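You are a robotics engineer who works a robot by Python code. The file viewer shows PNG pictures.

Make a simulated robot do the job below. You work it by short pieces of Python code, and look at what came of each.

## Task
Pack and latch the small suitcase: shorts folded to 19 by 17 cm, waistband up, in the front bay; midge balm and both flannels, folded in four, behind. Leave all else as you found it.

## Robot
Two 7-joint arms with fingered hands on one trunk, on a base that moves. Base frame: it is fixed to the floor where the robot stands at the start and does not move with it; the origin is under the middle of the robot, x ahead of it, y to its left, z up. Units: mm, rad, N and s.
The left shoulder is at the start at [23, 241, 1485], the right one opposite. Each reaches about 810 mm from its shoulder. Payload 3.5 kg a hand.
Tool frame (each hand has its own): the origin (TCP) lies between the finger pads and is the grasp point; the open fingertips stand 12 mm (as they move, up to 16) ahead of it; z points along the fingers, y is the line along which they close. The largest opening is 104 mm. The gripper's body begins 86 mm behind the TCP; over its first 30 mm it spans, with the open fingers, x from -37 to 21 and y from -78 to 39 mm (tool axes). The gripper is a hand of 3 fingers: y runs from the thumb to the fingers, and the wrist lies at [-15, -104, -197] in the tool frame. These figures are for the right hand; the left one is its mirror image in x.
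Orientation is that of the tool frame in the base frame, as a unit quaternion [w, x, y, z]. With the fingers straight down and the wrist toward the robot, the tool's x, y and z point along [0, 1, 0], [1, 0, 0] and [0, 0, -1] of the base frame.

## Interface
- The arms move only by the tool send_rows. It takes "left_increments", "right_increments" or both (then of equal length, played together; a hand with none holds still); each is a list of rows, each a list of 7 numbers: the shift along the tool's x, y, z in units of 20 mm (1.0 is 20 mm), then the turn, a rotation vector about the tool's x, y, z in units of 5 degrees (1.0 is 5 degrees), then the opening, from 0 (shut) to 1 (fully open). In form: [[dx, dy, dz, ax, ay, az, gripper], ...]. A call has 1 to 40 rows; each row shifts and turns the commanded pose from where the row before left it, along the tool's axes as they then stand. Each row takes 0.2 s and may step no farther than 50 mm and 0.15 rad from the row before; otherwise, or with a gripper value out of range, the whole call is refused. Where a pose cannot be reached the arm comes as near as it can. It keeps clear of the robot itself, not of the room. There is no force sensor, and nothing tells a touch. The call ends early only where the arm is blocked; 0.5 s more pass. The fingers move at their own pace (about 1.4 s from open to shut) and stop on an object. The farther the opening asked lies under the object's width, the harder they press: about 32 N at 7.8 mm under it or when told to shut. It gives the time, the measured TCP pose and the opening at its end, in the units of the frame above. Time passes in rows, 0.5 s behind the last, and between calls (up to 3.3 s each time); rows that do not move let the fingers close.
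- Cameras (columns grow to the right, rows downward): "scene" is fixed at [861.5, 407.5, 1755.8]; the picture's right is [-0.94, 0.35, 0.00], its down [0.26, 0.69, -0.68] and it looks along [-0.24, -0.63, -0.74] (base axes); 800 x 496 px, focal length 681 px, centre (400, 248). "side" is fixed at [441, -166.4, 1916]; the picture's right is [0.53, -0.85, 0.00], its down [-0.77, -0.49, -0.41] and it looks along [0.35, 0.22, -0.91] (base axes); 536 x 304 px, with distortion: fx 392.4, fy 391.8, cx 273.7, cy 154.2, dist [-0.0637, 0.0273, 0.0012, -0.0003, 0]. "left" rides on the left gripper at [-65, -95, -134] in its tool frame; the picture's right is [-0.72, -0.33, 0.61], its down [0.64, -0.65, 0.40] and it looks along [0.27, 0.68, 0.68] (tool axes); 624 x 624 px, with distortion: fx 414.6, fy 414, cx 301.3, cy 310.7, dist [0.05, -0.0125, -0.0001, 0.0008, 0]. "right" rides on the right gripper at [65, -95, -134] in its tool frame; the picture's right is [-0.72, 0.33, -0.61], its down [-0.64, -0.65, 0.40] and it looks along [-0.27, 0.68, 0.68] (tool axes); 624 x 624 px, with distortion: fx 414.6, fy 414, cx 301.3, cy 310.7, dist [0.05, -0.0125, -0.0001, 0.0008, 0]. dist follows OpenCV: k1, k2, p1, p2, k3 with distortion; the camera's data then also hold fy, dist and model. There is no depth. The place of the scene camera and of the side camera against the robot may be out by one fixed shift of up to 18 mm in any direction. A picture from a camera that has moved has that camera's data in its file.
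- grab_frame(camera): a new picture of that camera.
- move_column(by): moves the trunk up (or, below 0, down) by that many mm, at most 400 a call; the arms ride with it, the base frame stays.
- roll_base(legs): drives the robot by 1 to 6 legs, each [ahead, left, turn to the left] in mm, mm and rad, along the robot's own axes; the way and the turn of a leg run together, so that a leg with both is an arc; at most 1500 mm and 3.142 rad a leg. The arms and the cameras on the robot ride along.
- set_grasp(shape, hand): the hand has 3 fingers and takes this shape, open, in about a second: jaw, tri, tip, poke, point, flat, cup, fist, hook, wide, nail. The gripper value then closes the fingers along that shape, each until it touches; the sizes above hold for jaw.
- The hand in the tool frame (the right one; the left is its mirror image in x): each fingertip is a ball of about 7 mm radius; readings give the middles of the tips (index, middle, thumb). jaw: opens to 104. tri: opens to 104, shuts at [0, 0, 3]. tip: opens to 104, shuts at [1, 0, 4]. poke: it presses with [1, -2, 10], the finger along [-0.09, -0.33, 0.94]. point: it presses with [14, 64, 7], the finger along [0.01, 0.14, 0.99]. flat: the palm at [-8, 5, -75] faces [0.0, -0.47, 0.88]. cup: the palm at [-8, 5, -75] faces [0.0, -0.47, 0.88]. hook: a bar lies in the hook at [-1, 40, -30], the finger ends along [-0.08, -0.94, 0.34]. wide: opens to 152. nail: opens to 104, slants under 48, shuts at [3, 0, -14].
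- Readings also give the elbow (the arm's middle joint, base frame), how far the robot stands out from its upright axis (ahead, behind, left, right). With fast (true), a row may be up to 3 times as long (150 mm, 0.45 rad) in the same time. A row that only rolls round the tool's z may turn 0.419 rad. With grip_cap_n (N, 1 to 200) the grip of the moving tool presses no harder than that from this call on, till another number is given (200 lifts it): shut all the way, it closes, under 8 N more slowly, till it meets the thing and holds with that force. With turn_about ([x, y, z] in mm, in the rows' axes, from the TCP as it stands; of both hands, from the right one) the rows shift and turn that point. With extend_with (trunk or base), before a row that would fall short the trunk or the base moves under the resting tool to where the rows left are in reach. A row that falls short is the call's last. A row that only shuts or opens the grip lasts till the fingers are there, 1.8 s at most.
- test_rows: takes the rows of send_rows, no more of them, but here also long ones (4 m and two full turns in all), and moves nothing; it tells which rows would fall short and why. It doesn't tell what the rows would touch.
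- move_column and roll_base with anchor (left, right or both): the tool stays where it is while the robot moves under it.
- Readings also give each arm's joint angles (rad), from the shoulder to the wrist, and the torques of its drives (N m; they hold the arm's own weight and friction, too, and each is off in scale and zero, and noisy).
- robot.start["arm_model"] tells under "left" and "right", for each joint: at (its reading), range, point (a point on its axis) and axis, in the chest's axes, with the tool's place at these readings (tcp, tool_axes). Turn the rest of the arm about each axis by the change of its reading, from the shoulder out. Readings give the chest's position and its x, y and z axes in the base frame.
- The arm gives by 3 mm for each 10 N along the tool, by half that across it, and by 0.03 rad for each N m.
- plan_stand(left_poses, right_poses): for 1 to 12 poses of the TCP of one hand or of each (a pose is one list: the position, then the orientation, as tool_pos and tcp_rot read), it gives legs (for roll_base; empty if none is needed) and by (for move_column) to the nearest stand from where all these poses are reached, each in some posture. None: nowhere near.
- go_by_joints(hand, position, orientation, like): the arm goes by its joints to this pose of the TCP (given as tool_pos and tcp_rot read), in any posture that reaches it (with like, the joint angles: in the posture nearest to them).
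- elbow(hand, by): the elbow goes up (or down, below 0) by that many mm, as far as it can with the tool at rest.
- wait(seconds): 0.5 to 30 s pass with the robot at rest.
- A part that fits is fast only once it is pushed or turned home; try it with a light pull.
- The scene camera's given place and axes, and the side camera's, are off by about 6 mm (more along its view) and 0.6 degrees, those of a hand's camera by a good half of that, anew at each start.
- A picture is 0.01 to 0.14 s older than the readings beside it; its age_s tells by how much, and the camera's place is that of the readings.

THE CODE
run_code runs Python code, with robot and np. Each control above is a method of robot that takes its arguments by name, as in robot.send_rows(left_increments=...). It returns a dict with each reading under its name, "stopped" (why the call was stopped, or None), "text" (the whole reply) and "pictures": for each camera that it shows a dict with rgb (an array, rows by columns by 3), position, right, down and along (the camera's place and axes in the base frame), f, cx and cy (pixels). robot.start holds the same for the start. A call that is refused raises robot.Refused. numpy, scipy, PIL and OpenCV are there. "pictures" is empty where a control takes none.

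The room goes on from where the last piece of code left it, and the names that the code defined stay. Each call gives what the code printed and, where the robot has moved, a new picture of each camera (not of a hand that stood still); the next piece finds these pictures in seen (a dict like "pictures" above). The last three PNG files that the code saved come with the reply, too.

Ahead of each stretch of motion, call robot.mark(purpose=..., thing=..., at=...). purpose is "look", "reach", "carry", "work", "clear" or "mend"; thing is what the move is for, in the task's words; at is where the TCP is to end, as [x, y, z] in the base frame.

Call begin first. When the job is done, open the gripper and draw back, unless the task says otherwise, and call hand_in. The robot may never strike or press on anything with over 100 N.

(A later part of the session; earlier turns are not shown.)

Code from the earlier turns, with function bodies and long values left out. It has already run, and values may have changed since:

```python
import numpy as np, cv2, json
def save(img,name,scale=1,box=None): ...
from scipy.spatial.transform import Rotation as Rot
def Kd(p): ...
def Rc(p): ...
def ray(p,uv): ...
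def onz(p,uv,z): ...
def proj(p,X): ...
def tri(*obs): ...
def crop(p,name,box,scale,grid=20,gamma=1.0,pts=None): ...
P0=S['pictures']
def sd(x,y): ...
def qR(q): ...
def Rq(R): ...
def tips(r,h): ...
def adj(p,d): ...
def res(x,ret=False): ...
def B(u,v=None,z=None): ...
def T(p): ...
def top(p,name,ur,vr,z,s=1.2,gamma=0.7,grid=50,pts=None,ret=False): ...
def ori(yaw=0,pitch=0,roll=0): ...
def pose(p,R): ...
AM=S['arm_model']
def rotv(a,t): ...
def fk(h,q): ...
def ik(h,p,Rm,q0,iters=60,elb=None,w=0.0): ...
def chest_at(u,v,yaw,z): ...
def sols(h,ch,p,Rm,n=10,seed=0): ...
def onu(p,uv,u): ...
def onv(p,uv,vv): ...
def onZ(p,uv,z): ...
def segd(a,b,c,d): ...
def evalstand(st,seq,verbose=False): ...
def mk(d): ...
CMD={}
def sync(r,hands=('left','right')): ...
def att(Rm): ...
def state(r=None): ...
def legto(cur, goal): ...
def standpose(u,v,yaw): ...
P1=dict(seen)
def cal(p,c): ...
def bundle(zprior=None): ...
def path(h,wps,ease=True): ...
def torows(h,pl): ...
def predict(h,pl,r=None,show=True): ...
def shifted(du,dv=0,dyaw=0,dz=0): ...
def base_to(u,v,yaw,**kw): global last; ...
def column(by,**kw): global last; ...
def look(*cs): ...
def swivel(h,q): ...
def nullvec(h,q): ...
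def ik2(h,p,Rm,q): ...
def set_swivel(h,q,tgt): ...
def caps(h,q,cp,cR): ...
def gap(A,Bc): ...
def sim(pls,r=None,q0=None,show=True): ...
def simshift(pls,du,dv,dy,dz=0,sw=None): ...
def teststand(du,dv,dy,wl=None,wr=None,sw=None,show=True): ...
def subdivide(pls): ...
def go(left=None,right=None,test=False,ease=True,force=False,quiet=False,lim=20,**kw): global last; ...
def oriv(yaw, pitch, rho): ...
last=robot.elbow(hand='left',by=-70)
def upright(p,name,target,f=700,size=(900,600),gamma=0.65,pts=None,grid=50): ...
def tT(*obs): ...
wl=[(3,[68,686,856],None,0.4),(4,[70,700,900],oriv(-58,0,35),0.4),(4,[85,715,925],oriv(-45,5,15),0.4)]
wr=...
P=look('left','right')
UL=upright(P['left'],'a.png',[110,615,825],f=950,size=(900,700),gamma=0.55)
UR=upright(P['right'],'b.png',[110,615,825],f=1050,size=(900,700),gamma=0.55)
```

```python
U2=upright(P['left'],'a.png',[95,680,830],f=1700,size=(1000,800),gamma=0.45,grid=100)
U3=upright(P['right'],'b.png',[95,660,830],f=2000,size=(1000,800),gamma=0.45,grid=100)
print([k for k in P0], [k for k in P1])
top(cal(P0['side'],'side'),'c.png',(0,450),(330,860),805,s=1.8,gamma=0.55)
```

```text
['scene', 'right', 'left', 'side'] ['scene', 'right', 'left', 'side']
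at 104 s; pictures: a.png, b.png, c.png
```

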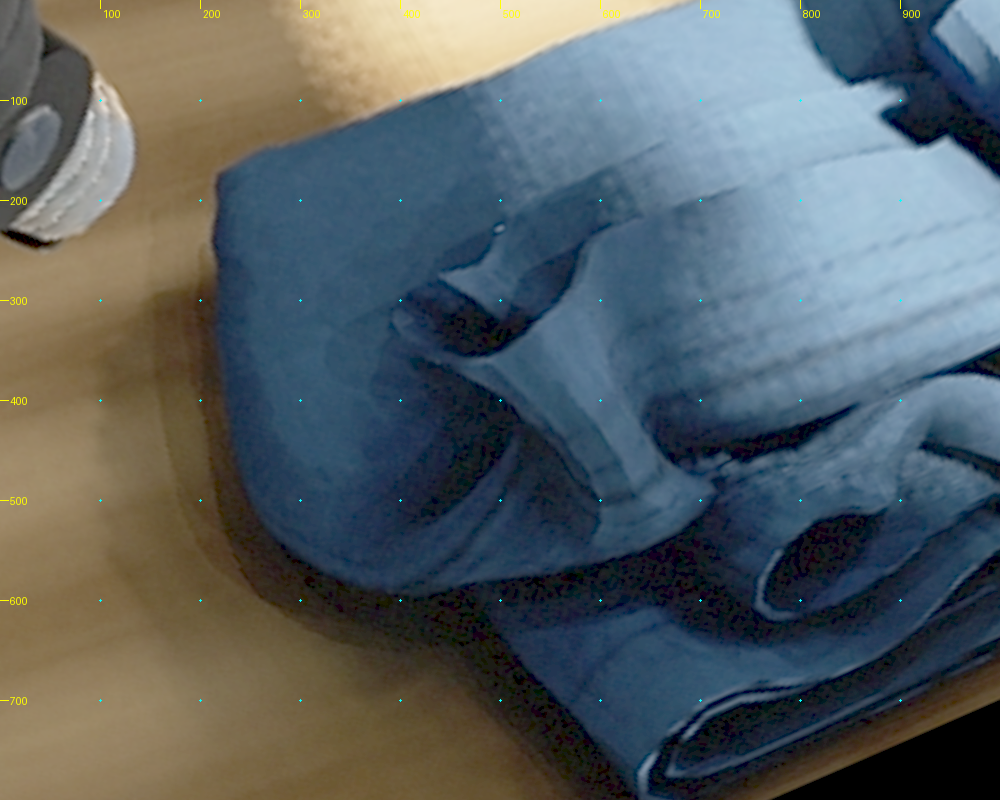

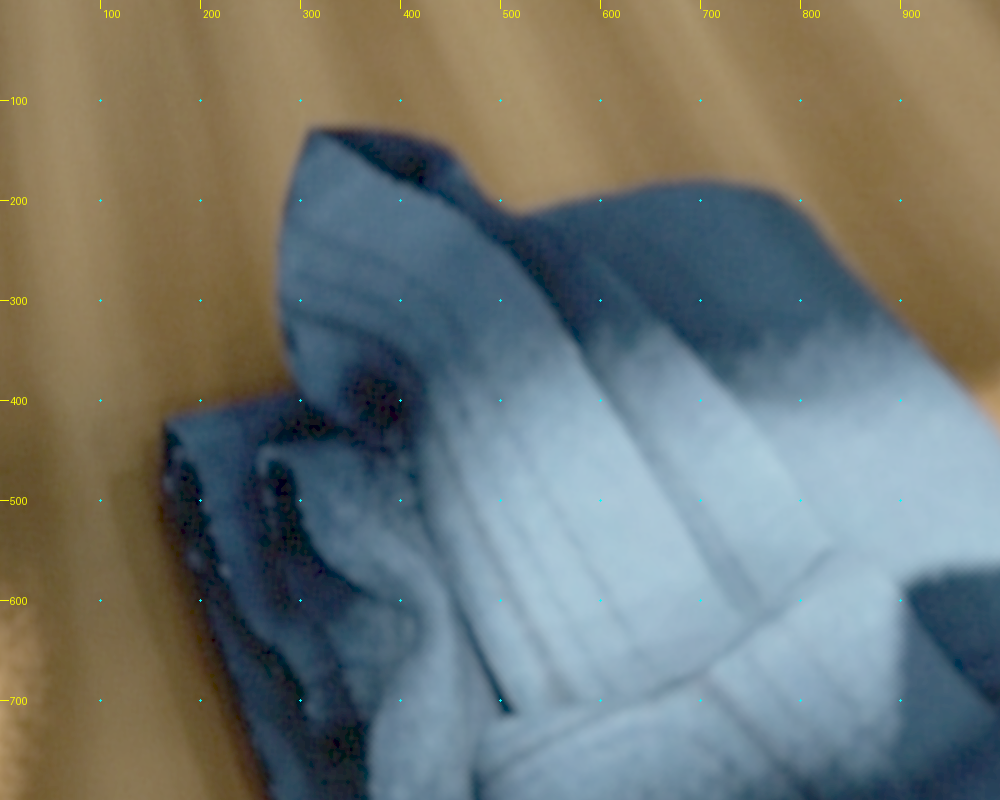

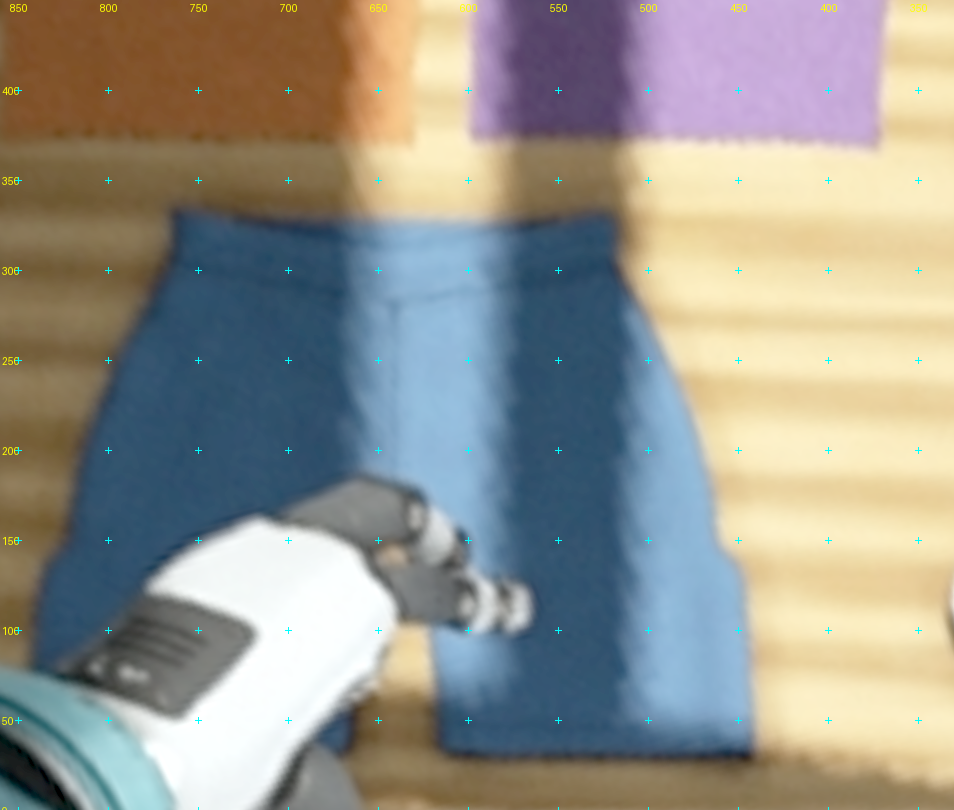

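```python
# fold silhouette and band edges
for nm,a,b in [('sun edge on fold',(402,222),(650,312)),('seam on fold',(438,196),(700,362))]:
    print(nm,tT((UL,a),(UR,b)))
# height of band's back ply edge / front ply edge by photo-consistency
def zscan(pa,pb,ur,vr,zs):
    out=[]
    for z in zs:
        a=cv2.cvtColor(top(pa,None,ur,vr,z,s=2,ret=True),cv2.COLOR_RGB2GRAY).astype(float); b=cv2.cvtColor(top(pb,None,ur,vr,z,s=2,ret=True),cv2.COLOR_RGB2GRAY).astype(float)
        a=cv2.GaussianBlur(a,(0,0),1.5);b=cv2.GaussianBlur(b,(0,0),1.0)
        a-=cv2.GaussianBlur(a,(0,0),8);b-=cv2.GaussianBlur(b,(0,0),8)
        out.append((z,round(float((a*b).sum()/np.sqrt((a*a).sum()*(b*b).sum())),2)))
    return out
print(zscan(P['left'],P['right'],(148,168),(570,625),range(815,845,3)))
print(zscan(P['left'],P['right'],(90,140),(612,665),range(815,850,3)))
```

```text
sun edge on fold (array([163.5, 596.1, 835.3]), array([2., 2.]))
seam on fold (array([169.1, 576.1, 833.5]), array([0.8, 0.8]))
[(815, -0.04), (818, -0.02), (821, 0.06), (824, 0.02), (827, -0.07), (830, -0.3), (833, 0.16), (836, 0.51), (839, -0.05), (842, -0.09)]
[(815, 0.01), (818, 0.06), (821, 0.06), (824, -0.02), (827, -0.12), (830, -0.11), (833, -0.09), (836, -0.04), (839, 0.12), (842, 0.23), (845, 0.21), (848, 0.04)]
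at 104 s; pictures: none, as the robot has not moved
```

```python
top(P['left'],'a.png',(40,220),(500,740),837,s=3.5,gamma=0.5,grid=20); top(P['right'],'b.png',(40,220),(500,740),837,s=3.5,gamma=0.5,grid=20)
```

```text
at 104 s; pictures: a.png, b.png
```

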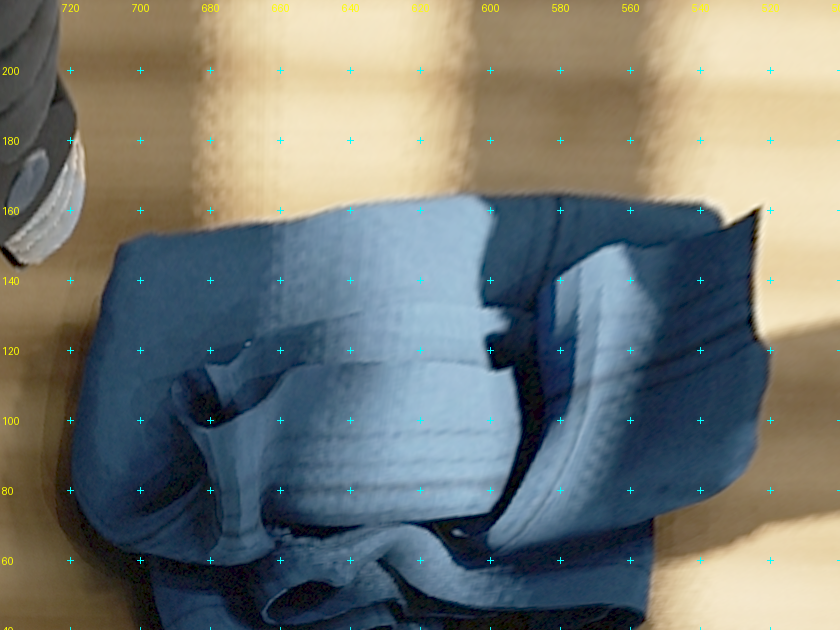

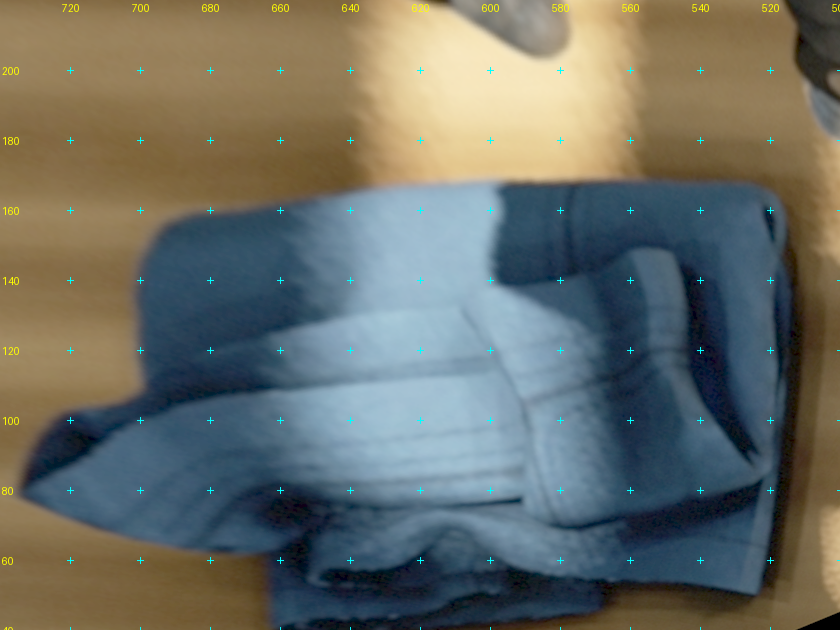

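```python
print(AM['right']['range'].T)
wl=[(7,[20,760,935],ori(-40,25),0.4)]
for yaw in (5,12):
  wr=[(9,[171,610,885],ori(yaw,-10),0.42),(5,[171,612,818],None,None)]
  go(wl,wr,test=True)
wr=[(9,[171,610,885],ori(6,-10),0.42),(4,[171,612,818],None,None),(6,[120,600,1000],ori(5,5),0.0),(10,[250,160,1080],ori(3,15),0.0),(8,[360,169,835],ori(3,0),0.0)]
go(wl,wr,test=True)
```

```text
[[-1.15 -0.4  -2.57  0.03 -2.86 -2.01 -3.  ]
 [ 2.97  2.57  2.57  2.51  2.86  2.01  3.  ]]
rows split 14 19
every row is in reach
 sim {'wall': -41.0, 'win': 81.0, 'back': 401.0, 'gap': 46.0, 'mg': 0.07, 'low': 876.0}
    left end el [-363.  784. 1021.] wr [-107.  886. 1070.] [-0.39  0.57  0.56  2.1   1.66 -1.22 -1.06] swivel 46.0
    right end el [  46.  322. 1082.] wr [ 104.  591. 1030.] [ 1.   -0.33 -1.44  0.91  0.4  -1.36  1.43] swivel 60.0
rows split 14 18
every row is in reach
 sim {'wall': -41.0, 'win': 81.0, 'back': 401.0, 'gap': 52.0, 'mg': 0.1, 'low': 876.0}
    left end el [-363.  785. 1021.] wr [-107.  886. 1070.] [-0.4   0.57  0.56  2.1   1.66 -1.22 -1.06] swivel 46.0
    right end el [  53.  313. 1082.] wr [ 107.  583. 1030.] [ 1.02 -0.3  -1.46  0.96  0.43 -1.32  1.33] swivel 62.0
rows split 37 47
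Traceback (most recent call last):
  File "code88", line 7, in <module>
    go(wl,wr,test=True)
    ~~^^^^^^^^^^^^^^^^^
  File "code65", line 22, in go
    t=robot.test_rows(**args); ok=t['text'].startswith('every row is in reach')
Refused: the rows must be a list of 1 to 40 entries
at 104 s; pictures: scene, side
```

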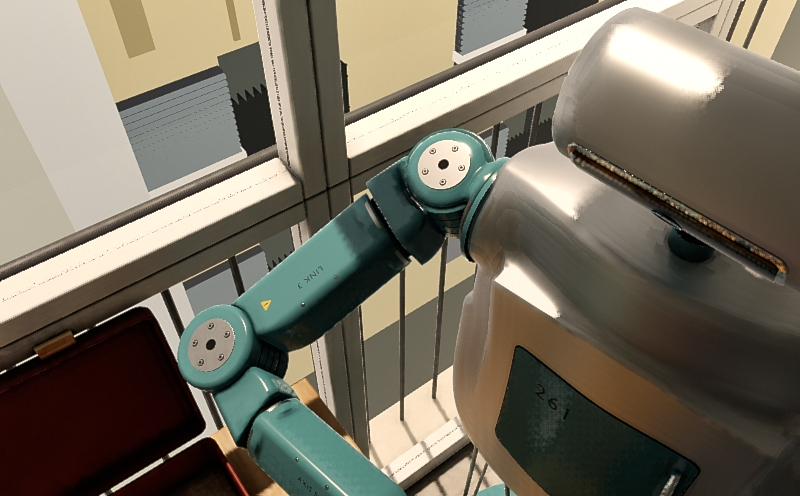

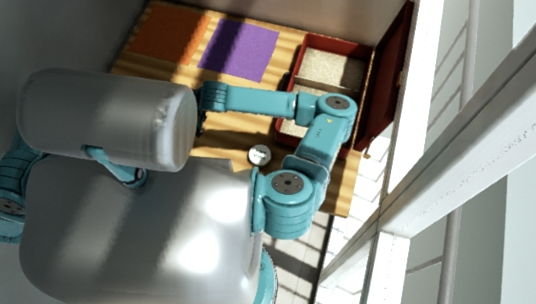

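```python
def simw(wl=None,wr=None,sw=None,q0=None,r=None,verbose=False):
    r=r or last
    pls={h:path(h,w) for h,w in (('left',wl),('right',wr)) if w}
    q0=dict(q0 or {})
    for h in ('left','right'):
        q0.setdefault(h,np.array(r[h+'_joint angles']))
        if sw and h in sw: q0[h]=set_swivel(h,q0[h],sw[h])
    if verbose:
        cp=np.array(r['chest position']);cR=np.array(r['chest axes']).T
        for h,pl in pls.items():
            q=q0[h]
            for i,(p,Rm,g) in enumerate(pl):
                q,e,ea=ik2(h,cR.T@(p-cp),cR.T@Rm,q)
                if i%verbose==verbose-1:
                    c=caps(h,q,cp,cR); print(h,i,T(p).round(),'el',c[1][0].round(),'wr',c[3][0].round(),q.round(2),round(e,1),round(swivel(h,q)[0]))
    return sim(pls,r,q0)
wl=[(7,[50,750,935],ori(-20,10),0.4)]
wr=[(13,[171,610,885],ori(6,-10),0.42),(5,[171,612,818],None,None),(8,[130,600,1000],ori(5,15),0.0),(6,[200,450,1070],ori(3,30),0.0),(8,[260,160,1070],ori(3,30),0.0),(12,[360,169,835],ori(3,0),0.0)]
print('shoulder',caps('right',np.array(last['right_joint angles']),np.array(last['chest position']),np.array(last['chest axes']).T)[0][0])
s=simw(wl,wr,verbose=4)
s=simw(wl,wr,sw={'right':40},verbose=4)
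```

```text
shoulder [-145.62  156.93 1248.61]
left 3 [ 64. 736. 931.] el [-323.  789. 1006.] wr [ -61.  811. 1101.] [-0.24  0.58  0.32  2.29  1.09 -1.21 -0.55] 0.0 40
right 3 [143. 520. 921.] el [ 120.  146. 1104.] wr [  96.  425. 1117.] [ 1.15  0.3  -1.47  1.9   0.62 -1.19  0.71] 0.0 73
right 7 [159. 571. 909.] el [ 106.  220. 1093.] wr [  96.  499. 1111.] [ 1.11  0.05 -1.43  1.62  0.52 -1.36  0.99] 0.0 67
right 11 [170. 607. 890.] el [  78.  296. 1099.] wr [ 102.  575. 1101.] [ 1.1  -0.22 -1.4   1.23  0.47 -1.51  1.33] 0.0 62
right 15 [171. 612. 839.] el [  55.  316. 1087.] wr [ 104.  589. 1051.] [ 1.03 -0.31 -1.43  1.    0.42 -1.42  1.42] 0.0 60
right 19 [165. 611. 841.] el [  53.  310. 1079.] wr [  73.  587. 1043.] [ 1.01 -0.29 -1.5   1.1   0.3  -1.47  1.53] 0.0 62
right 23 [136. 605. 954.] el [  74.  308. 1104.] wr [   6.  578. 1134.] [ 1.12 -0.27 -1.51  1.51  0.22 -1.86  1.62] 0.0 66
right 27 [ 144.  572. 1032.] el [ 117.  301. 1204.] wr [ -20.  544. 1182.] [ 1.52 -0.21 -1.69  1.77  0.52 -1.98  1.94] 0.0 92
right 31 [ 200.  450. 1070.] el [ 154.  198. 1271.] wr [  12.  425. 1189.] [ 1.77  0.15 -1.87  2.19  0.52 -1.98  2.12] 0.0 108
right 35 [ 231.  276. 1070.] el [ 111.   -4. 1234.] wr [  62.  268. 1190.] [ 1.63  0.84 -1.8   2.48  0.25 -1.76  1.78] 18.5 96
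right 39 [ 260.  160. 1070.] el [ -31. -122. 1218.] wr [  88.  130. 1190.] [ 1.01  1.44 -1.15  2.48  0.2  -1.16  1.48] 13.5 90
right 43 [ 300.  162. 1009.] el [   2. -101. 1191.] wr [ 144.  139. 1168.] [ 1.03  1.28 -1.17  2.26  0.4  -1.15  1.32] 0.0 86
right 47 [341. 167. 896.] el [  40.  -59. 1147.] wr [ 221.  145. 1083.] [ 0.99  1.05 -1.26  1.82  0.51 -0.99  1.17] 0.0 85
right 51 [360. 169. 835.] el [  59.  -28. 1123.] wr [ 257.  149. 1032.] [ 0.98  0.91 -1.3   1.54  0.58 -0.88  1.06] 0.0 85
 sim {'wall': 34.0, 'win': -159.0, 'back': 225.0, 'gap': 25.0, 'mg': -0.63, 'low': 876.0}
    left end el [-331.  783. 1005.] wr [ -74.  811. 1111.] [-0.26  0.56  0.38  2.34  1.02 -1.27 -0.36] swivel 39.0
    right end el [  59.  -28. 1123.] wr [ 257.  149. 1032.] [ 0.98  0.91 -1.3   1.54  0.58 -0.88  1.06] swivel 85.0
left 3 [ 64. 736. 931.] el [-323.  789. 1006.] wr [ -61.  811. 1101.] [-0.24  0.58  0.32  2.29  1.09 -1.21 -0.55] 0.0 40
right 3 [143. 520. 921.] el [  34.  176. 1005.] wr [  96.  425. 1117.] [ 0.68  0.13 -0.98  1.9   0.39 -1.45  0.24] 0.0 37
right 7 [159. 571. 909.] el [  39.  240. 1023.] wr [  96.  499. 1111.] [ 0.77 -0.07 -1.06  1.62  0.22 -1.51  0.62] 0.0 37
right 11 [170. 607. 890.] el [  39.  305. 1059.] wr [ 102.  575. 1101.] [ 0.89 -0.29 -1.12  1.23  0.15 -1.59  1.11] 0.0 40
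right 15 [171. 612. 839.] el [  38.  318. 1069.] wr [ 104.  589. 1051.] [ 0.93 -0.33 -1.27  1.    0.24 -1.46  1.31] 0.0 48
right 19 [165. 611. 841.] el [  42.  310. 1067.] wr [  73.  587. 1043.] [ 0.94 -0.29 -1.41  1.1   0.2  -1.49  1.46] 0.0 55
right 23 [136. 605. 954.] el [  61.  308. 1086.] wr [   6.  578. 1134.] [ 1.04 -0.27 -1.43  1.51  0.11 -1.87  1.53] 0.0 59
right 27 [ 144.  572. 1032.] el [ 117.  301. 1204.] wr [ -20.  544. 1182.] [ 1.52 -0.21 -1.69  1.77  0.52 -1.98  1.94] 0.0 92
right 31 [ 200.  450. 1070.] el [ 154.  198. 1271.] wr [  12.  425. 1189.] [ 1.77  0.15 -1.87  2.19  0.52 -1.98  2.12] 0.0 108
right 35 [ 231.  276. 1070.] el [ 111.   -4. 1234.] wr [  62.  268. 1190.] [ 1.63  0.84 -1.8   2.48  0.25 -1.76  1.78] 18.5 96
right 39 [ 260.  160. 1070.] el [ -31. -122. 1218.] wr [  88.  130. 1190.] [ 1.01  1.44 -1.15  2.48  0.2  -1.16  1.48] 13.5 90
right 43 [ 300.  162. 1009.] el [   2. -101. 1191.] wr [ 144.  139. 1168.] [ 1.03  1.28 -1.17  2.26  0.4  -1.15  1.32] 0.0 86
right 47 [341. 167. 896.] el [  40.  -59. 1147.] wr [ 221.  145. 1083.] [ 0.99  1.05 -1.26  1.82  0.51 -0.99  1.17] 0.0 85
right 51 [360. 169. 835.] el [  59.  -28. 1123.] wr [ 257.  149. 1032.] [ 0.98  0.91 -1.3   1.54  0.58 -0.88  1.06] 0.0 85
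 sim {'wall': 34.0, 'win': -159.0, 'back': 225.0, 'gap': 25.0, 'mg': -0.63, 'low': 876.0}
    left end el [-331.  783. 1005.] wr [ -74.  811. 1111.] [-0.26  0.56  0.38  2.34  1.02 -1.27 -0.36] swivel 39.0
    right end el [  59.  -28. 1123.] wr [ 257.  149. 1032.] [ 0.98  0.91 -1.3   1.54  0.58 -0.88  1.06] swivel 85.0
at 104 s; pictures: none, as the robot has not moved
```

```python
def simseq(h,steps,q=None,cmd=None):
    """steps: ('col',dz) | ('sw',deg) | ('base',du,dv,dyaw) | wps list"""
    keep=list(CMD[h]); q=np.array(last[h+'_joint angles']) if q is None else q; sh=[0,0,0,0]
    try:
        for st in steps:
            r=shifted(*sh); cp=np.array(r['chest position']);cR=np.array(r['chest axes']).T
            if st[0]=='col':
                sh[3]+=st[1]; r=shifted(*sh); cp=np.array(r['chest position']);cR=np.array(r['chest axes']).T
                CMD[h]=[CMD[h][0]+[0,0,st[1]],CMD[h][1],CMD[h][2]]; q,e,ea=ik2(h,cR.T@(CMD[h][0]-cp),cR.T@CMD[h][1],q); mg=None
            elif st[0]=='base':
                pl=cR.T@(CMD[h][0]-cp);Rl=cR.T@CMD[h][1]
                for i in range(3): sh[i]+=st[1+i]
                r=shifted(*sh); cp=np.array(r['chest position']);cR=np.array(r['chest axes']).T
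                CMD[h]=[cR@pl+cp,cR@Rl,CMD[h][2]]; e=0;mg=None
            elif st[0]=='sw': q=set_swivel(h,q,st[1]); e=0; mg=None
            else:
                pl=path(h,st); s=sim({h:pl},r,{h:q},show=False); q=s.pop('q')[h]; CMD[h]=list(pl[-1]); mg=s; e=0
            c=caps(h,q,cp,cR); print(st if mg is None else '',T(CMD[h][0]).round(),'el',c[1][0].round(),'wr',c[3][0].round(),q.round(2),'sw',round(swivel(h,q)[0]),round(e,1),mg and {k:mg[k] for k in ('wall','win','back','mg','low')})
    finally: CMD[h]=keep
    return q
pick=[(13,[171,610,885],ori(6,-10),0.42),(5,[171,612,818],None,None)]
q=simseq('right',[pick,[(6,[135,600,900],ori(5,8),0.0)],('col',170),('sw',25),[(6,[200,420,1070],ori(3,15),0.0),(8,[250,160,1060],ori(3,20),0.0)],('col',-100),[(10,[360,169,835],ori(3,0),0.0)]])
q=simseq('right',[pick,[(6,[135,600,900],ori(5,8),0.0)],('col',170),[(6,[200,420,1070],ori(3,15),0.0)],('sw',10),[(8,[250,160,1060],ori(3,20),0.0)],('col',-100),[(10,[360,169,835],ori(3,0),0.0)]])
```

```text
 [171. 612. 818.] el [  47.  321. 1082.] wr [ 104.  590. 1030.] [ 1.01 -0.33 -1.45  0.92  0.4  -1.36  1.42] sw 60 0 {'wall': 199.0, 'win': 78.0, 'back': 401.0, 'mg': 0.07, 'low': 876.0}
 [135. 600. 900.] el [  63.  299. 1081.] wr [   6.  574. 1081.] [ 1.04 -0.24 -1.58  1.44  0.17 -1.75  1.67] sw 65 0 {'wall': 200.0, 'win': 129.0, 'back': 405.0, 'mg': 0.09, 'low': 883.0}
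('col', 170) [ 135.  600. 1070.] el [  63.  299. 1251.] wr [   6.  574. 1251.] [ 1.04 -0.24 -1.58  1.44  0.17 -1.75  1.67] sw 65 0.0 None
('sw', 25) [ 135.  600. 1070.] el [ -30.  305. 1181.] wr [   6.  573. 1251.] [ 0.59 -0.33 -1.16  1.44 -0.43 -1.69  1.2 ] sw 25 0 None
 [ 250.  160. 1060.] el [ -46.  -98. 1288.] wr [  85.  136. 1210.] [ 0.32  1.17 -0.89  2.21 -0.17 -1.05  1.49] sw 84 0 {'wall': 222.0, 'win': -135.0, 'back': 336.0, 'mg': 0.11, 'low': 999.0}
('col', -100) [250. 160. 960.] el [ -46.  -98. 1188.] wr [  85.  136. 1110.] [ 0.32  1.17 -0.89  2.21 -0.17 -1.05  1.49] sw 84 0.1 None
 [360. 169. 835.] el [  41.    3. 1136.] wr [ 256.  149. 1032.] [ 0.74  0.75 -1.05  1.32  0.45 -0.78  0.93] sw 74 0 {'wall': 639.0, 'win': -133.0, 'back': 225.0, 'mg': 0.32, 'low': 894.0}
 [171. 612. 818.] el [  47.  321. 1082.] wr [ 104.  590. 1030.] [ 1.01 -0.33 -1.45  0.92  0.4  -1.36  1.42] sw 60 0 {'wall': 199.0, 'win': 78.0, 'back': 401.0, 'mg': 0.07, 'low': 876.0}
 [135. 600. 900.] el [  63.  299. 1081.] wr [   6.  574. 1081.] [ 1.04 -0.24 -1.58  1.44  0.17 -1.75  1.67] sw 65 0 {'wall': 200.0, 'win': 129.0, 'back': 405.0, 'mg': 0.09, 'low': 883.0}
('col', 170) [ 135.  600. 1070.] el [  63.  299. 1251.] wr [   6.  574. 1251.] [ 1.04 -0.24 -1.58  1.44  0.17 -1.75  1.67] sw 65 0.0 None
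 [ 200.  420. 1070.] el [ 106.  124. 1253.] wr [  49.  397. 1234.] [ 1.07  0.36 -1.64  2.01  0.06 -1.75  1.73] sw 75 0 {'wall': 227.0, 'win': 87.0, 'back': 386.0, 'mg': 0.21, 'low': 999.0}
('sw', 10) [ 200.  420. 1070.] el [ -93.  183. 1121.] wr [  49.  397. 1234.] [ 0.21  0.01 -0.76  2.01 -0.59 -1.47  0.79] sw 10 0 None
 [ 250.  160. 1060.] el [-133.  -37. 1186.] wr [  85.  136. 1210.] [-0.13  0.71 -0.19  2.21 -0.05 -0.98  0.83] sw 49 0 {'wall': 401.0, 'win': -74.0, 'back': 336.0, 'mg': 0.27, 'low': 999.0}
('col', -100) [250. 160. 960.] el [-133.  -37. 1086.] wr [  85.  136. 1110.] [-0.13  0.71 -0.19  2.21 -0.05 -0.98  0.83] sw 49 0.0 None
 [360. 169. 835.] el [   2.   42. 1080.] wr [ 257.  149. 1032.] [ 0.48  0.53 -0.48  1.32  0.32 -0.9   0.52] sw 45 0 {'wall': 639.0, 'win': -72.0, 'back': 225.0, 'mg': 0.32, 'low': 894.0}
at 104 s; pictures: none, as the robot has not moved
```

```python
print('RIGHT')
for sw in (5,-5):
  q=simseq('right',[pick,[(6,[150,590,900],ori(5,5),0.0)],('col',170),[(8,[270,340,1060],ori(0,12),0.0)],('sw',sw),[(8,[270,155,1055],ori(-2,15),0.0)],('col',-110),[(10,[360,169,835],ori(2,0),0.0)]])
print('LEFT')
pl_=[(9,[171,610,885],ori(3,-10),0.42),(5,[171,612,818],None,None)]
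for b in [(40,-30,-35),(60,-20,-40)]:
  q=simseq('left',[pl_,[(6,[170,590,920],ori(-10,5),0.0),(8,[200,520,1050],ori(-40,20),0.0)],('base',)+b,[(12,[303,200,1050],ori(-88,20),0.0)],[(8,[303,150,930],ori(-90,10),0.0),(8,[303,85,830],ori(-90,0),0.0)]])
```

```text
RIGHT
 [171. 612. 818.] el [  47.  321. 1082.] wr [ 104.  590. 1030.] [ 1.01 -0.33 -1.45  0.92  0.4  -1.36  1.42] sw 60 0 {'wall': 199.0, 'win': 78.0, 'back': 401.0, 'mg': 0.07, 'low': 876.0}
 [150. 590. 900.] el [  72.  288. 1083.] wr [  31.  564. 1087.] [ 1.06 -0.2  -1.53  1.45  0.22 -1.72  1.63] sw 65 0 {'wall': 201.0, 'win': 129.0, 'back': 404.0, 'mg': 0.09, 'low': 883.0}
('col', 170) [ 150.  590. 1070.] el [  72.  288. 1253.] wr [  31.  564. 1257.] [ 1.06 -0.2  -1.53  1.45  0.22 -1.72  1.63] sw 65 0.0 None
 [ 270.  340. 1060.] el [  97.   50. 1272.] wr [ 127.  325. 1231.] [ 1.07  0.62 -1.53  1.96  0.15 -1.5   1.63] sw 79 0 {'wall': 233.0, 'win': 13.0, 'back': 316.0, 'mg': 0.24, 'low': 999.0}
('sw', 5) [ 270.  340. 1060.] el [ -87.  180. 1122.] wr [ 127.  325. 1231.] [ 0.21 -0.   -0.39  1.96 -0.41 -1.34  0.53] sw 5 0 None
 [ 270.  155. 1055.] el [-130.   44. 1138.] wr [ 118.  145. 1219.] [-0.03  0.39 -0.02  2.13  0.01 -1.14  0.47] sw 26 0 {'wall': 470.0, 'win': 7.0, 'back': 316.0, 'mg': 0.38, 'low': 999.0}
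('col', -110) [270. 155. 945.] el [-130.   44. 1028.] wr [ 118.  145. 1109.] [-0.03  0.39 -0.02  2.13  0.01 -1.14  0.47] sw 26 0.1 None
 [360. 169. 835.] el [ -15.   82. 1046.] wr [ 256.  150. 1032.] [ 0.41  0.35 -0.18  1.36  0.21 -0.99  0.3 ] sw 26 0 {'wall': 637.0, 'win': 8.0, 'back': 225.0, 'mg': 0.4, 'low': 894.0}
 [171. 612. 818.] el [  47.  321. 1082.] wr [ 104.  590. 1030.] [ 1.01 -0.33 -1.45  0.92  0.4  -1.36  1.42] sw 60 0 {'wall': 199.0, 'win': 78.0, 'back': 401.0, 'mg': 0.07, 'low': 876.0}
 [150. 590. 900.] el [  72.  288. 1083.] wr [  31.  564. 1087.] [ 1.06 -0.2  -1.53  1.45  0.22 -1.72  1.63] sw 65 0 {'wall': 201.0, 'win': 129.0, 'back': 404.0, 'mg': 0.09, 'low': 883.0}
('col', 170) [ 150.  590. 1070.] el [  72.  288. 1253.] wr [  31.  564. 1257.] [ 1.06 -0.2  -1.53  1.45  0.22 -1.72  1.63] sw 65 0.0 None
 [ 270.  340. 1060.] el [  97.   50. 1272.] wr [ 127.  325. 1231.] [ 1.07  0.62 -1.53  1.96  0.15 -1.5   1.63] sw 79 0 {'wall': 233.0, 'win': 13.0, 'back': 316.0, 'mg': 0.24, 'low': 999.0}
('sw', -5) [ 270.  340. 1060.] el [-106.  214. 1124.] wr [ 127.  325. 1231.] [ 0.17 -0.13 -0.29  1.96 -0.46 -1.28  0.39] sw -5 0 None
 [ 270.  155. 1055.] el [-136.   69. 1129.] wr [ 118.  145. 1219.] [-0.03  0.29  0.04  2.13  0.01 -1.14  0.36] sw 20 0 {'wall': 470.0, 'win': 32.0, 'back': 315.0, 'mg': 0.32, 'low': 999.0}
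('col', -110) [270. 155. 945.] el [-136.   69. 1019.] wr [ 118.  145. 1109.] [-0.03  0.29  0.04  2.13  0.01 -1.14  0.36] sw 20 0.1 None
 [360. 169. 835.] el [ -19.   98. 1040.] wr [ 256.  150. 1032.] [ 0.4   0.29 -0.09  1.36  0.17 -1.01  0.22] sw 20 0 {'wall': 637.0, 'win': 33.0, 'back': 225.0, 'mg': 0.4, 'low': 894.0}
LEFT
 [171. 612. 818.] el [-164.  670.  957.] wr [ 102.  624. 1030.] [ 0.27  0.12 -0.34  1.81  0.07 -1.48  0.23] sw 13 0 {'wall': 39.0, 'win': 532.0, 'back': 400.0, 'mg': 0.28, 'low': 876.0}
 [ 200.  520. 1050.] el [-94. 703. 992.] wr [  83.  638. 1200.] [ 0.55  0.18 -0.31  2.16  0.72 -1.52 -0.16] sw 18 0 {'wall': 134.0, 'win': 510.0, 'back': 391.0, 'mg': 0.29, 'low': 882.0}
('base', 40, -30, -35) [ 237.  210. 1050.] el [102. 528. 992.] wr [ 209.  373. 1200.] [ 0.55  0.18 -0.31  2.16  0.72 -1.52 -0.16] sw 18 0 None
 [ 303.  200. 1050.] el [ 149.  518. 1030.] wr [ 312.  366. 1200.] [ 0.75  0.21 -0.25  1.75  1.03 -1.48 -0.52] sw 18 0 {'wall': 298.0, 'win': 181.0, 'back': 263.0, 'mg': 0.36, 'low': 932.0}
 [303.  85. 830.] el [ 148.  406. 1080.] wr [ 318.  189. 1027.] [ 1.   -0.09 -0.78  0.68  0.98 -0.96 -0.77] sw 36 0 {'wall': 298.0, 'win': 64.0, 'back': 257.0, 'mg': 0.31, 'low': 889.0}
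 [171. 612. 818.] el [-164.  670.  957.] wr [ 102.  624. 1030.] [ 0.27  0.12 -0.34  1.81  0.07 -1.48  0.23] sw 13 0 {'wall': 39.0, 'win': 532.0, 'back': 400.0, 'mg': 0.28, 'low': 876.0}
 [ 200.  520. 1050.] el [-94. 703. 992.] wr [  83.  638. 1200.] [ 0.55  0.18 -0.31  2.16  0.72 -1.52 -0.16] sw 18 0 {'wall': 134.0, 'win': 510.0, 'back': 391.0, 'mg': 0.29, 'low': 882.0}
('base', 60, -20, -40) [ 243.  181. 1050.] el [136. 510. 992.] wr [ 229.  347. 1200.] [ 0.55  0.18 -0.31  2.16  0.72 -1.52 -0.16] sw 18 0 None
 [ 303.  200. 1050.] el [ 171.  522. 1016.] wr [ 312.  366. 1200.] [ 0.66  0.26 -0.19  1.91  1.   -1.5  -0.43] sw 19 0 {'wall': 302.0, 'win': 163.0, 'back': 263.0, 'mg': 0.35, 'low': 932.0}
 [303.  85. 830.] el [ 167.  424. 1045.] wr [ 318.  189. 1027.] [ 0.85  0.01 -0.68  0.97  0.81 -1.05 -0.62] sw 31 0 {'wall': 302.0, 'win': 64.0, 'back': 257.0, 'mg': 0.41, 'low': 889.0}
at 104 s; pictures: none, as the robot has not moved
```

```python
crop(P0['scene'],'a.png',(0,0,800,496),1.4,grid=50); crop(P1['scene'],'b.png',(0,0,800,496),1.4,grid=50); crop(P0['side'],'c.png',(0,0,536,304),2,grid=50)
print(robot.start['text'][:1500])
```

```text
time: 0.0
left_tool_pos: [551.1, 149.6, 1291.0]
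left_tcp_rot: [0.0, 0.707, 0.707, 0.0]
left_width: 103.5
left_shape: jaw
left_fingertips: [[-6.9, 58.2, 3.2], [11.3, 58.9, 3.7], [0.3, -58.7, 2.0]]
left_joint angles: [0.864, 0.176, -0.438, 1.681, 0.251, -1.794, 0.461]
left_joint torques: [13.28, -0.04, 2.29, 3.93, -0.14, 0.65, 0.12]
left_elbow: [266.8, 280.2, 1309.4]
right_tool_pos: [396.2, -258.9, 1113.5]
right_tcp_rot: [0.0, 0.708, 0.707, 0.0]
right_width: 103.8
right_shape: jaw
right_fingertips: [[6.3, 58.4, 3.1], [-11.2, 59.1, 5.1], [0.8, -58.1, 1.6]]
right_joint angles: [-0.014, 0.449, -0.157, 2.169, 0.244, -1.422, 0.374]
right_joint torques: [4.77, 3.24, 2.66, 4.81, -0.14, 0.57, 0.07]
right_elbow: [45.8, -368.8, 1211.9]
trunk travel left (down, up): [-579.0, 175.0]
robot x, y, heading: [-0.7, 0.5, -0.003]
stands out: [626.0, 240.0, 346.0, 435.0]
chest position: [2.1, 0.2, 1484.8]
chest axes: [[1.0, 0.0, -0.0077], [0.0, 1.0, 0.0], [0.0077, 0.0, 1.0]]
at 104 s; pictures: a.png, b.png, c.png
```

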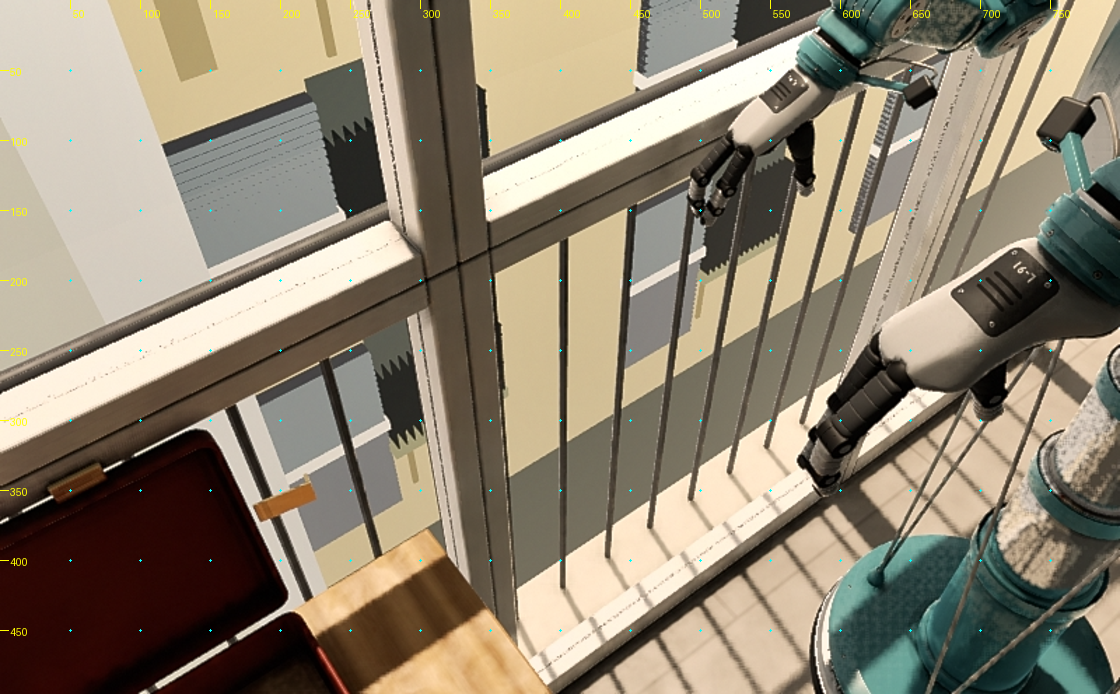

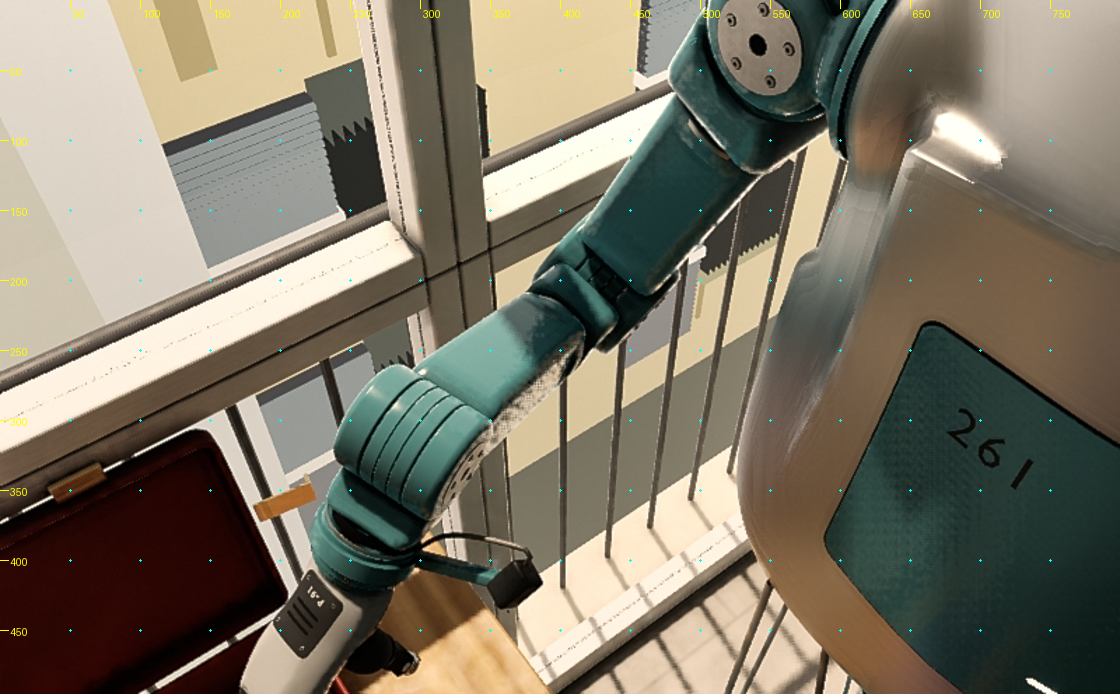

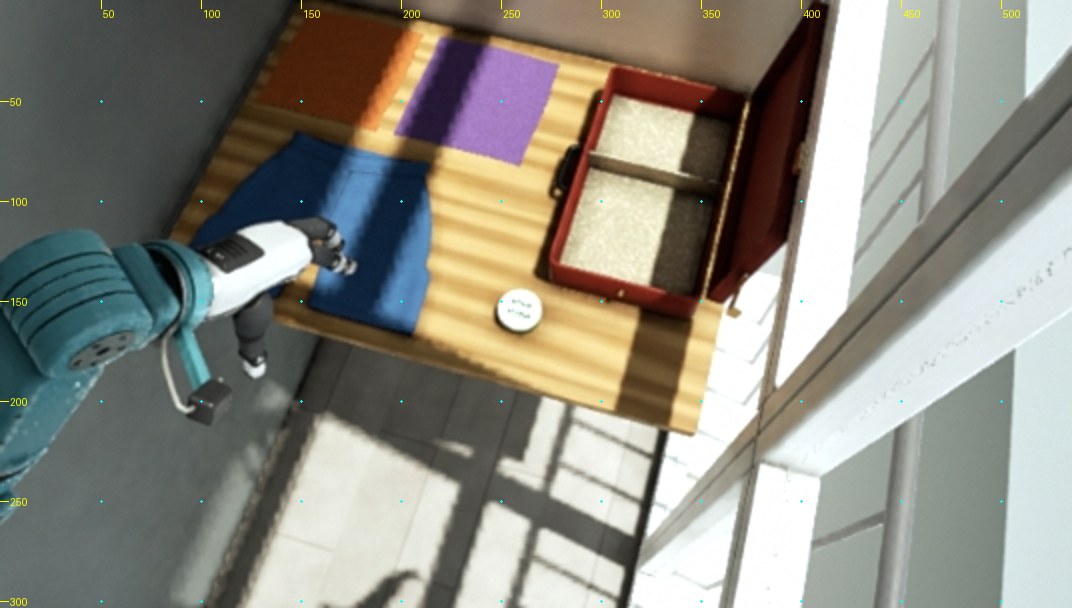

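```python
for park,o in [([95,390,940],ori(50,15)),([110,400,930],ori(45,20))]:
  for sw in (10,25):
    q=simseq('right',[[(8,park,o,0.4)],('sw',sw),('base',40,-30,-35),[(2,None,None,None)]])
wl=[(3,[110,690,925],None,0.42),(8,[171,613,880],ori(3,-10),0.42)]
wr=[(7,[110,400,930],ori(45,20),0.4)]
go(wl,wr,test=True)
```

```text
[ 95. 390. 940.] el [  42.  -12. 1082.] wr [  14.  266. 1101.] [ 0.81  0.82 -1.41  2.48  0.12 -1.14  0.99] sw 71 0 {'wall': 367.0, 'win': -49.0, 'back': 450.0, 'mg': -0.1, 'low': 985.0}
('sw', 10) [ 95. 390. 940.] el [-160.  106.  950.] wr [  14.  266. 1101.] [-0.07  0.2  -0.46  2.48  0.23 -1.34 -0.09] sw 10 0 None
('base', 40, -30, -35) [ 77. 163. 940.] el [-295.   77.  950.] wr [ -61.  108. 1101.] [-0.07  0.2  -0.46  2.48  0.23 -1.34 -0.09] sw 10 0 None
 [ 77. 163. 940.] el [-295.   78.  950.] wr [ -61.  108. 1101.] [-0.07  0.2  -0.45  2.48  0.23 -1.34 -0.1 ] sw 10 0 {'wall': 680.0, 'win': 40.0, 'back': 505.0, 'mg': -0.1, 'low': 992.0}
 [ 95. 390. 940.] el [  42.  -12. 1082.] wr [  14.  266. 1101.] [ 0.81  0.82 -1.41  2.48  0.12 -1.14  0.99] sw 71 0 {'wall': 367.0, 'win': -49.0, 'back': 450.0, 'mg': -0.1, 'low': 985.0}
('sw', 25) [ 95. 390. 940.] el [-113.   57.  964.] wr [  14.  266. 1101.] [ 0.06  0.41 -0.6   2.48  0.23 -1.29  0.16] sw 25 0 None
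('base', 40, -30, -35) [ 77. 163. 940.] el [-285.   10.  964.] wr [ -61.  108. 1101.] [ 0.06  0.41 -0.6   2.48  0.23 -1.29  0.16] sw 25 0 None
 [ 77. 163. 940.] el [-285.   11.  964.] wr [ -61.  108. 1101.] [ 0.05  0.4  -0.6   2.48  0.23 -1.29  0.16] sw 25 0 {'wall': 680.0, 'win': -27.0, 'back': 505.0, 'mg': -0.1, 'low': 992.0}
 [110. 400. 930.] el [  33.   -6. 1066.] wr [   4.  272. 1080.] [ 0.75  0.79 -1.43  2.44 -0.1  -1.15  1.1 ] sw 69 0 {'wall': 366.0, 'win': -43.0, 'back': 450.0, 'mg': 0.07, 'low': 982.0}
('sw', 10) [110. 400. 930.] el [-172.   95.  953.] wr [   4.  272. 1080.] [-0.12  0.23 -0.51  2.44  0.1  -1.15  0.02] sw 10 0 None
('base', 40, -30, -35) [ 95. 163. 930.] el [-311.   74.  953.] wr [ -66.  119. 1080.] [-0.12  0.23 -0.51  2.44  0.1  -1.15  0.02] sw 10 0 None
 [ 95. 163. 930.] el [-311.   74.  953.] wr [ -66.  119. 1080.] [-0.12  0.23 -0.51  2.44  0.1  -1.15  0.02] sw 10 0 {'wall': 667.0, 'win': 37.0, 'back': 492.0, 'mg': 0.07, 'low': 982.0}
 [110. 400. 930.] el [  33.   -6. 1066.] wr [   4.  272. 1080.] [ 0.75  0.79 -1.43  2.44 -0.1  -1.15  1.1 ] sw 69 0 {'wall': 366.0, 'win': -43.0, 'back': 450.0, 'mg': 0.07, 'low': 982.0}
('sw', 25) [110. 400. 930.] el [-120.   48.  967.] wr [   4.  272. 1080.] [ 0.03  0.44 -0.68  2.44  0.04 -1.13  0.31] sw 26 0 None
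('base', 40, -30, -35) [ 95. 163. 930.] el [-296.    7.  967.] wr [ -66.  119. 1080.] [ 0.03  0.44 -0.68  2.44  0.04 -1.13  0.31] sw 26 0 None
 [ 95. 163. 930.] el [-296.    7.  967.] wr [ -66.  119. 1080.] [ 0.03  0.44 -0.68  2.44  0.04 -1.13  0.31] sw 26 0 {'wall': 667.0, 'win': -30.0, 'back': 492.0, 'mg': 0.07, 'low': 982.0}
rows split 11 14
every row is in reach
 sim {'wall': 38.0, 'win': -43.0, 'back': 401.0, 'gap': 98.0, 'mg': 0.07, 'low': 938.0}
    left end el [-142.  675.  965.] wr [ 102.  624. 1092.] [ 0.35  0.12 -0.33  1.95  0.1  -1.69  0.24] swivel 13.0
    right end el [  33.   -6. 1066.] wr [   4.  272. 1080.] [ 0.75  0.79 -1.43  2.44 -0.1  -1.15  1.1 ] swivel 69.0
at 104 s; pictures: scene, side
```

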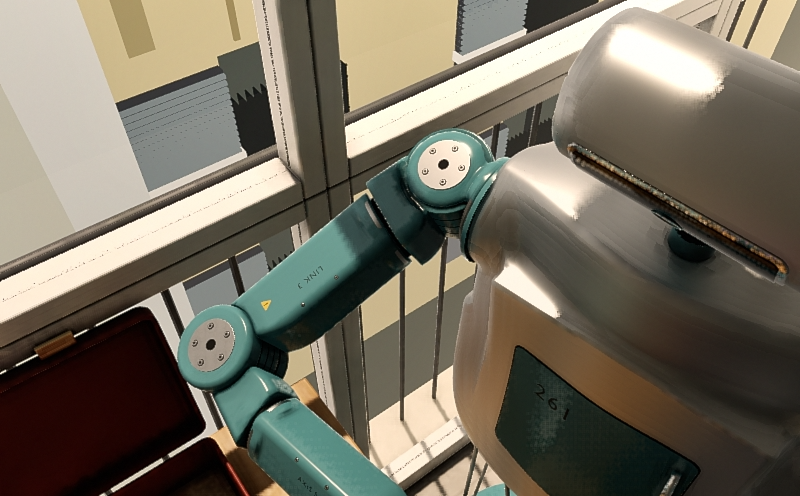

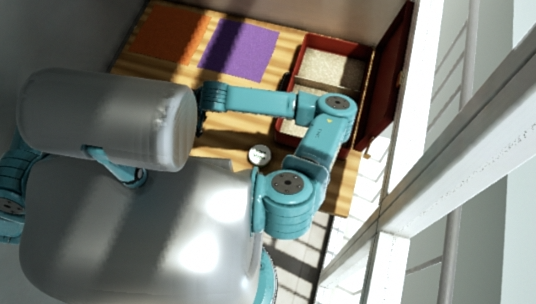

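```python
def quat(Rm):
    x,y,z,w=Rot.from_matrix(Rm).as_quat(); return [float(w),float(x),float(y),float(z)]
def jplan(h,p,o,sw,show=True):
    Rm=ori(*o) if len(np.shape(o))==1 else o
    cp=np.array(last['chest position']);cR=np.array(last['chest axes']).T
    q0=np.array(last[h+'_joint angles']); q=q0.copy()
    for pp,Rr,g in path(h,[(12,p,Rm,None)]):
        q,e,ea=ik2(h,cR.T@(pp-cp),cR.T@Rr,q); q=set_swivel(h,q,swivel(h,q)[0]+0.25*(sw-swivel(h,q)[0]))
    q=set_swivel(h,q,sw); q,e,ea=ik2(h,cR.T@(B(p)-cp),cR.T@Rm,q)
    if show:
        print('q',q.round(2),round(e,1))
        for s in np.linspace(0,1,7):
            qq=q0+(q-q0)*s; c=caps(h,qq,cp,cR); pt=fk(h,qq)[0]
            print('  tcp',T(cR@pt+cp).round(),'el',c[1][0].round(),'wr',c[3][0].round(),'cam',c[5][0].round())
    return q,Rm
def jgo(h,p,o,sw):
    global last
    q,Rm=jplan(h,p,o,sw,False)
    last=robot.go_by_joints(hand=h,position=B(p).tolist(),orientation=quat(Rm),like=q.tolist()); sync(last,[h]); state()
    if last['stopped']: raise RuntimeError(last['text'])
q,Rm=jplan('right',[115,405,935],(42,22),5)
r=shifted(40,-30,-35); c=caps('right',q,np.array(r['chest position']),np.array(r['chest axes']).T); print([x[0].round() for x in c], c[-2][1].round())
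```

```text
q [-0.15  0.17 -0.51  2.44  0.02 -1.12  0.01] 0.1
  tcp [136. 495. 927.] el [ 121.  112. 1113.] wr [  98.  390. 1121.] cam [  32.  427. 1051.]
  tcp [ 99. 524. 940.] el [  90.  117. 1062.] wr [  69.  391. 1117.] cam [   0.  433. 1054.]
  tcp [ 80. 539. 957.] el [  48.  120. 1018.] wr [  49.  382. 1115.] cam [ -20.  433. 1058.]
  tcp [ 80. 535. 972.] el [ -3. 120. 984.] wr [  36.  366. 1111.] cam [ -29.  428. 1060.]
  tcp [ 92. 513. 974.] el [-61. 119. 960.] wr [  25.  343. 1104.] cam [ -30.  415. 1056.]
  tcp [108. 469. 961.] el [-123.  116.  949.] wr [  14.  314. 1092.] cam [ -29.  393. 1043.]
  tcp [115. 405. 935.] el [-187.  112.  952.] wr [  -2.  280. 1079.] cam [ -31.  361. 1024.]
[array([-254.,  110., 1249.]), array([-313.,   97.,  952.]), array([-313.,   97.,  952.]), array([ -66.,  128., 1079.]), array([ -66.,  128., 1079.]), array([ -43.,  212., 1024.]), array([  95.,  163., 1019.]), array([ 40., 157., 996.])] [125. 165. 944.]
at 104 s; pictures: none, as the robot has not moved
```

```python
robot.mark(purpose='clear',thing='shorts',at=B([115,405,935]).tolist())
jgo('right',[115,405,935],(42,22),5)
robot.mark(purpose='reach',thing='shorts',at=B([171,613,818]).tolist())
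go([(4,[118,680,920],ori(-28,6,4),0.42),(7,[172,613,862],ori(3,-10),0.42)])
P=look('left','right')
UR=upright(P['right'],'a.png',[140,615,835],f=1300,gamma=0.55); top(P['left'],'b.png',(40,240),(500,740),837,s=3.2,gamma=0.5,grid=20,pts=T(tips(last,'left')))
```

```text
t 106.4 stopped None base [-245.88  383.94] yaw 11.0 chest z 1250.9 out [427.0, 240.0, 490.0, 348.0]
  left [ 85.  712.9 925.5] cmd [ 85. 715. 925.] att [-46.8  15.   10.9] w 43.5 el [-304.  798. 1008.] q [-0.15  0.62  0.21  2.2   1.21 -1.16 -0.84]
     tips [[100.9, 688.7, 927.5], [112.4, 701.1, 930.6], [67.6, 734.0, 915.4]]
  right [115.3 404.5 934.9] cmd [115.3 404.5 934.9] att [42.2 22.1  0.2] w 41.3 el [-187.  108.  954.] q [-0.15  0.17 -0.51  2.44  0.03 -1.11  0.01]
     tips [[131.1, 428.1, 941.5], [143.4, 414.8, 941.6], [96.2, 387.4, 921.3]]
t 109.1 stopped None base [-245.98  383.97] yaw 11.0 chest z 1250.9 out [523.0, 240.0, 360.0, 348.0]
  left [173.3 611.9 863.3] cmd [172. 613. 862.] att [  3.  -10.2   0.1] w 44.5 el [-144.  702.  971.] q [ 0.37  0.22 -0.43  1.91  0.17 -1.61  0.36]
     tips [[200.6, 607.3, 854.8], [201.0, 624.8, 853.8], [142.9, 610.6, 865.2]]
  right [115.1 404.9 934.8] cmd [115.3 404.5 934.9] att [42.2 22.1  0.2] w 41.3 el [-186.  109.  954.] q [-0.15  0.17 -0.51  2.44  0.03 -1.11  0.01]
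     tips [[130.9, 428.5, 941.4], [143.2, 415.2, 941.5], [96.0, 387.8, 921.2]]
at 109 s; pictures: scene, right, left, side, a.png, b.png
```

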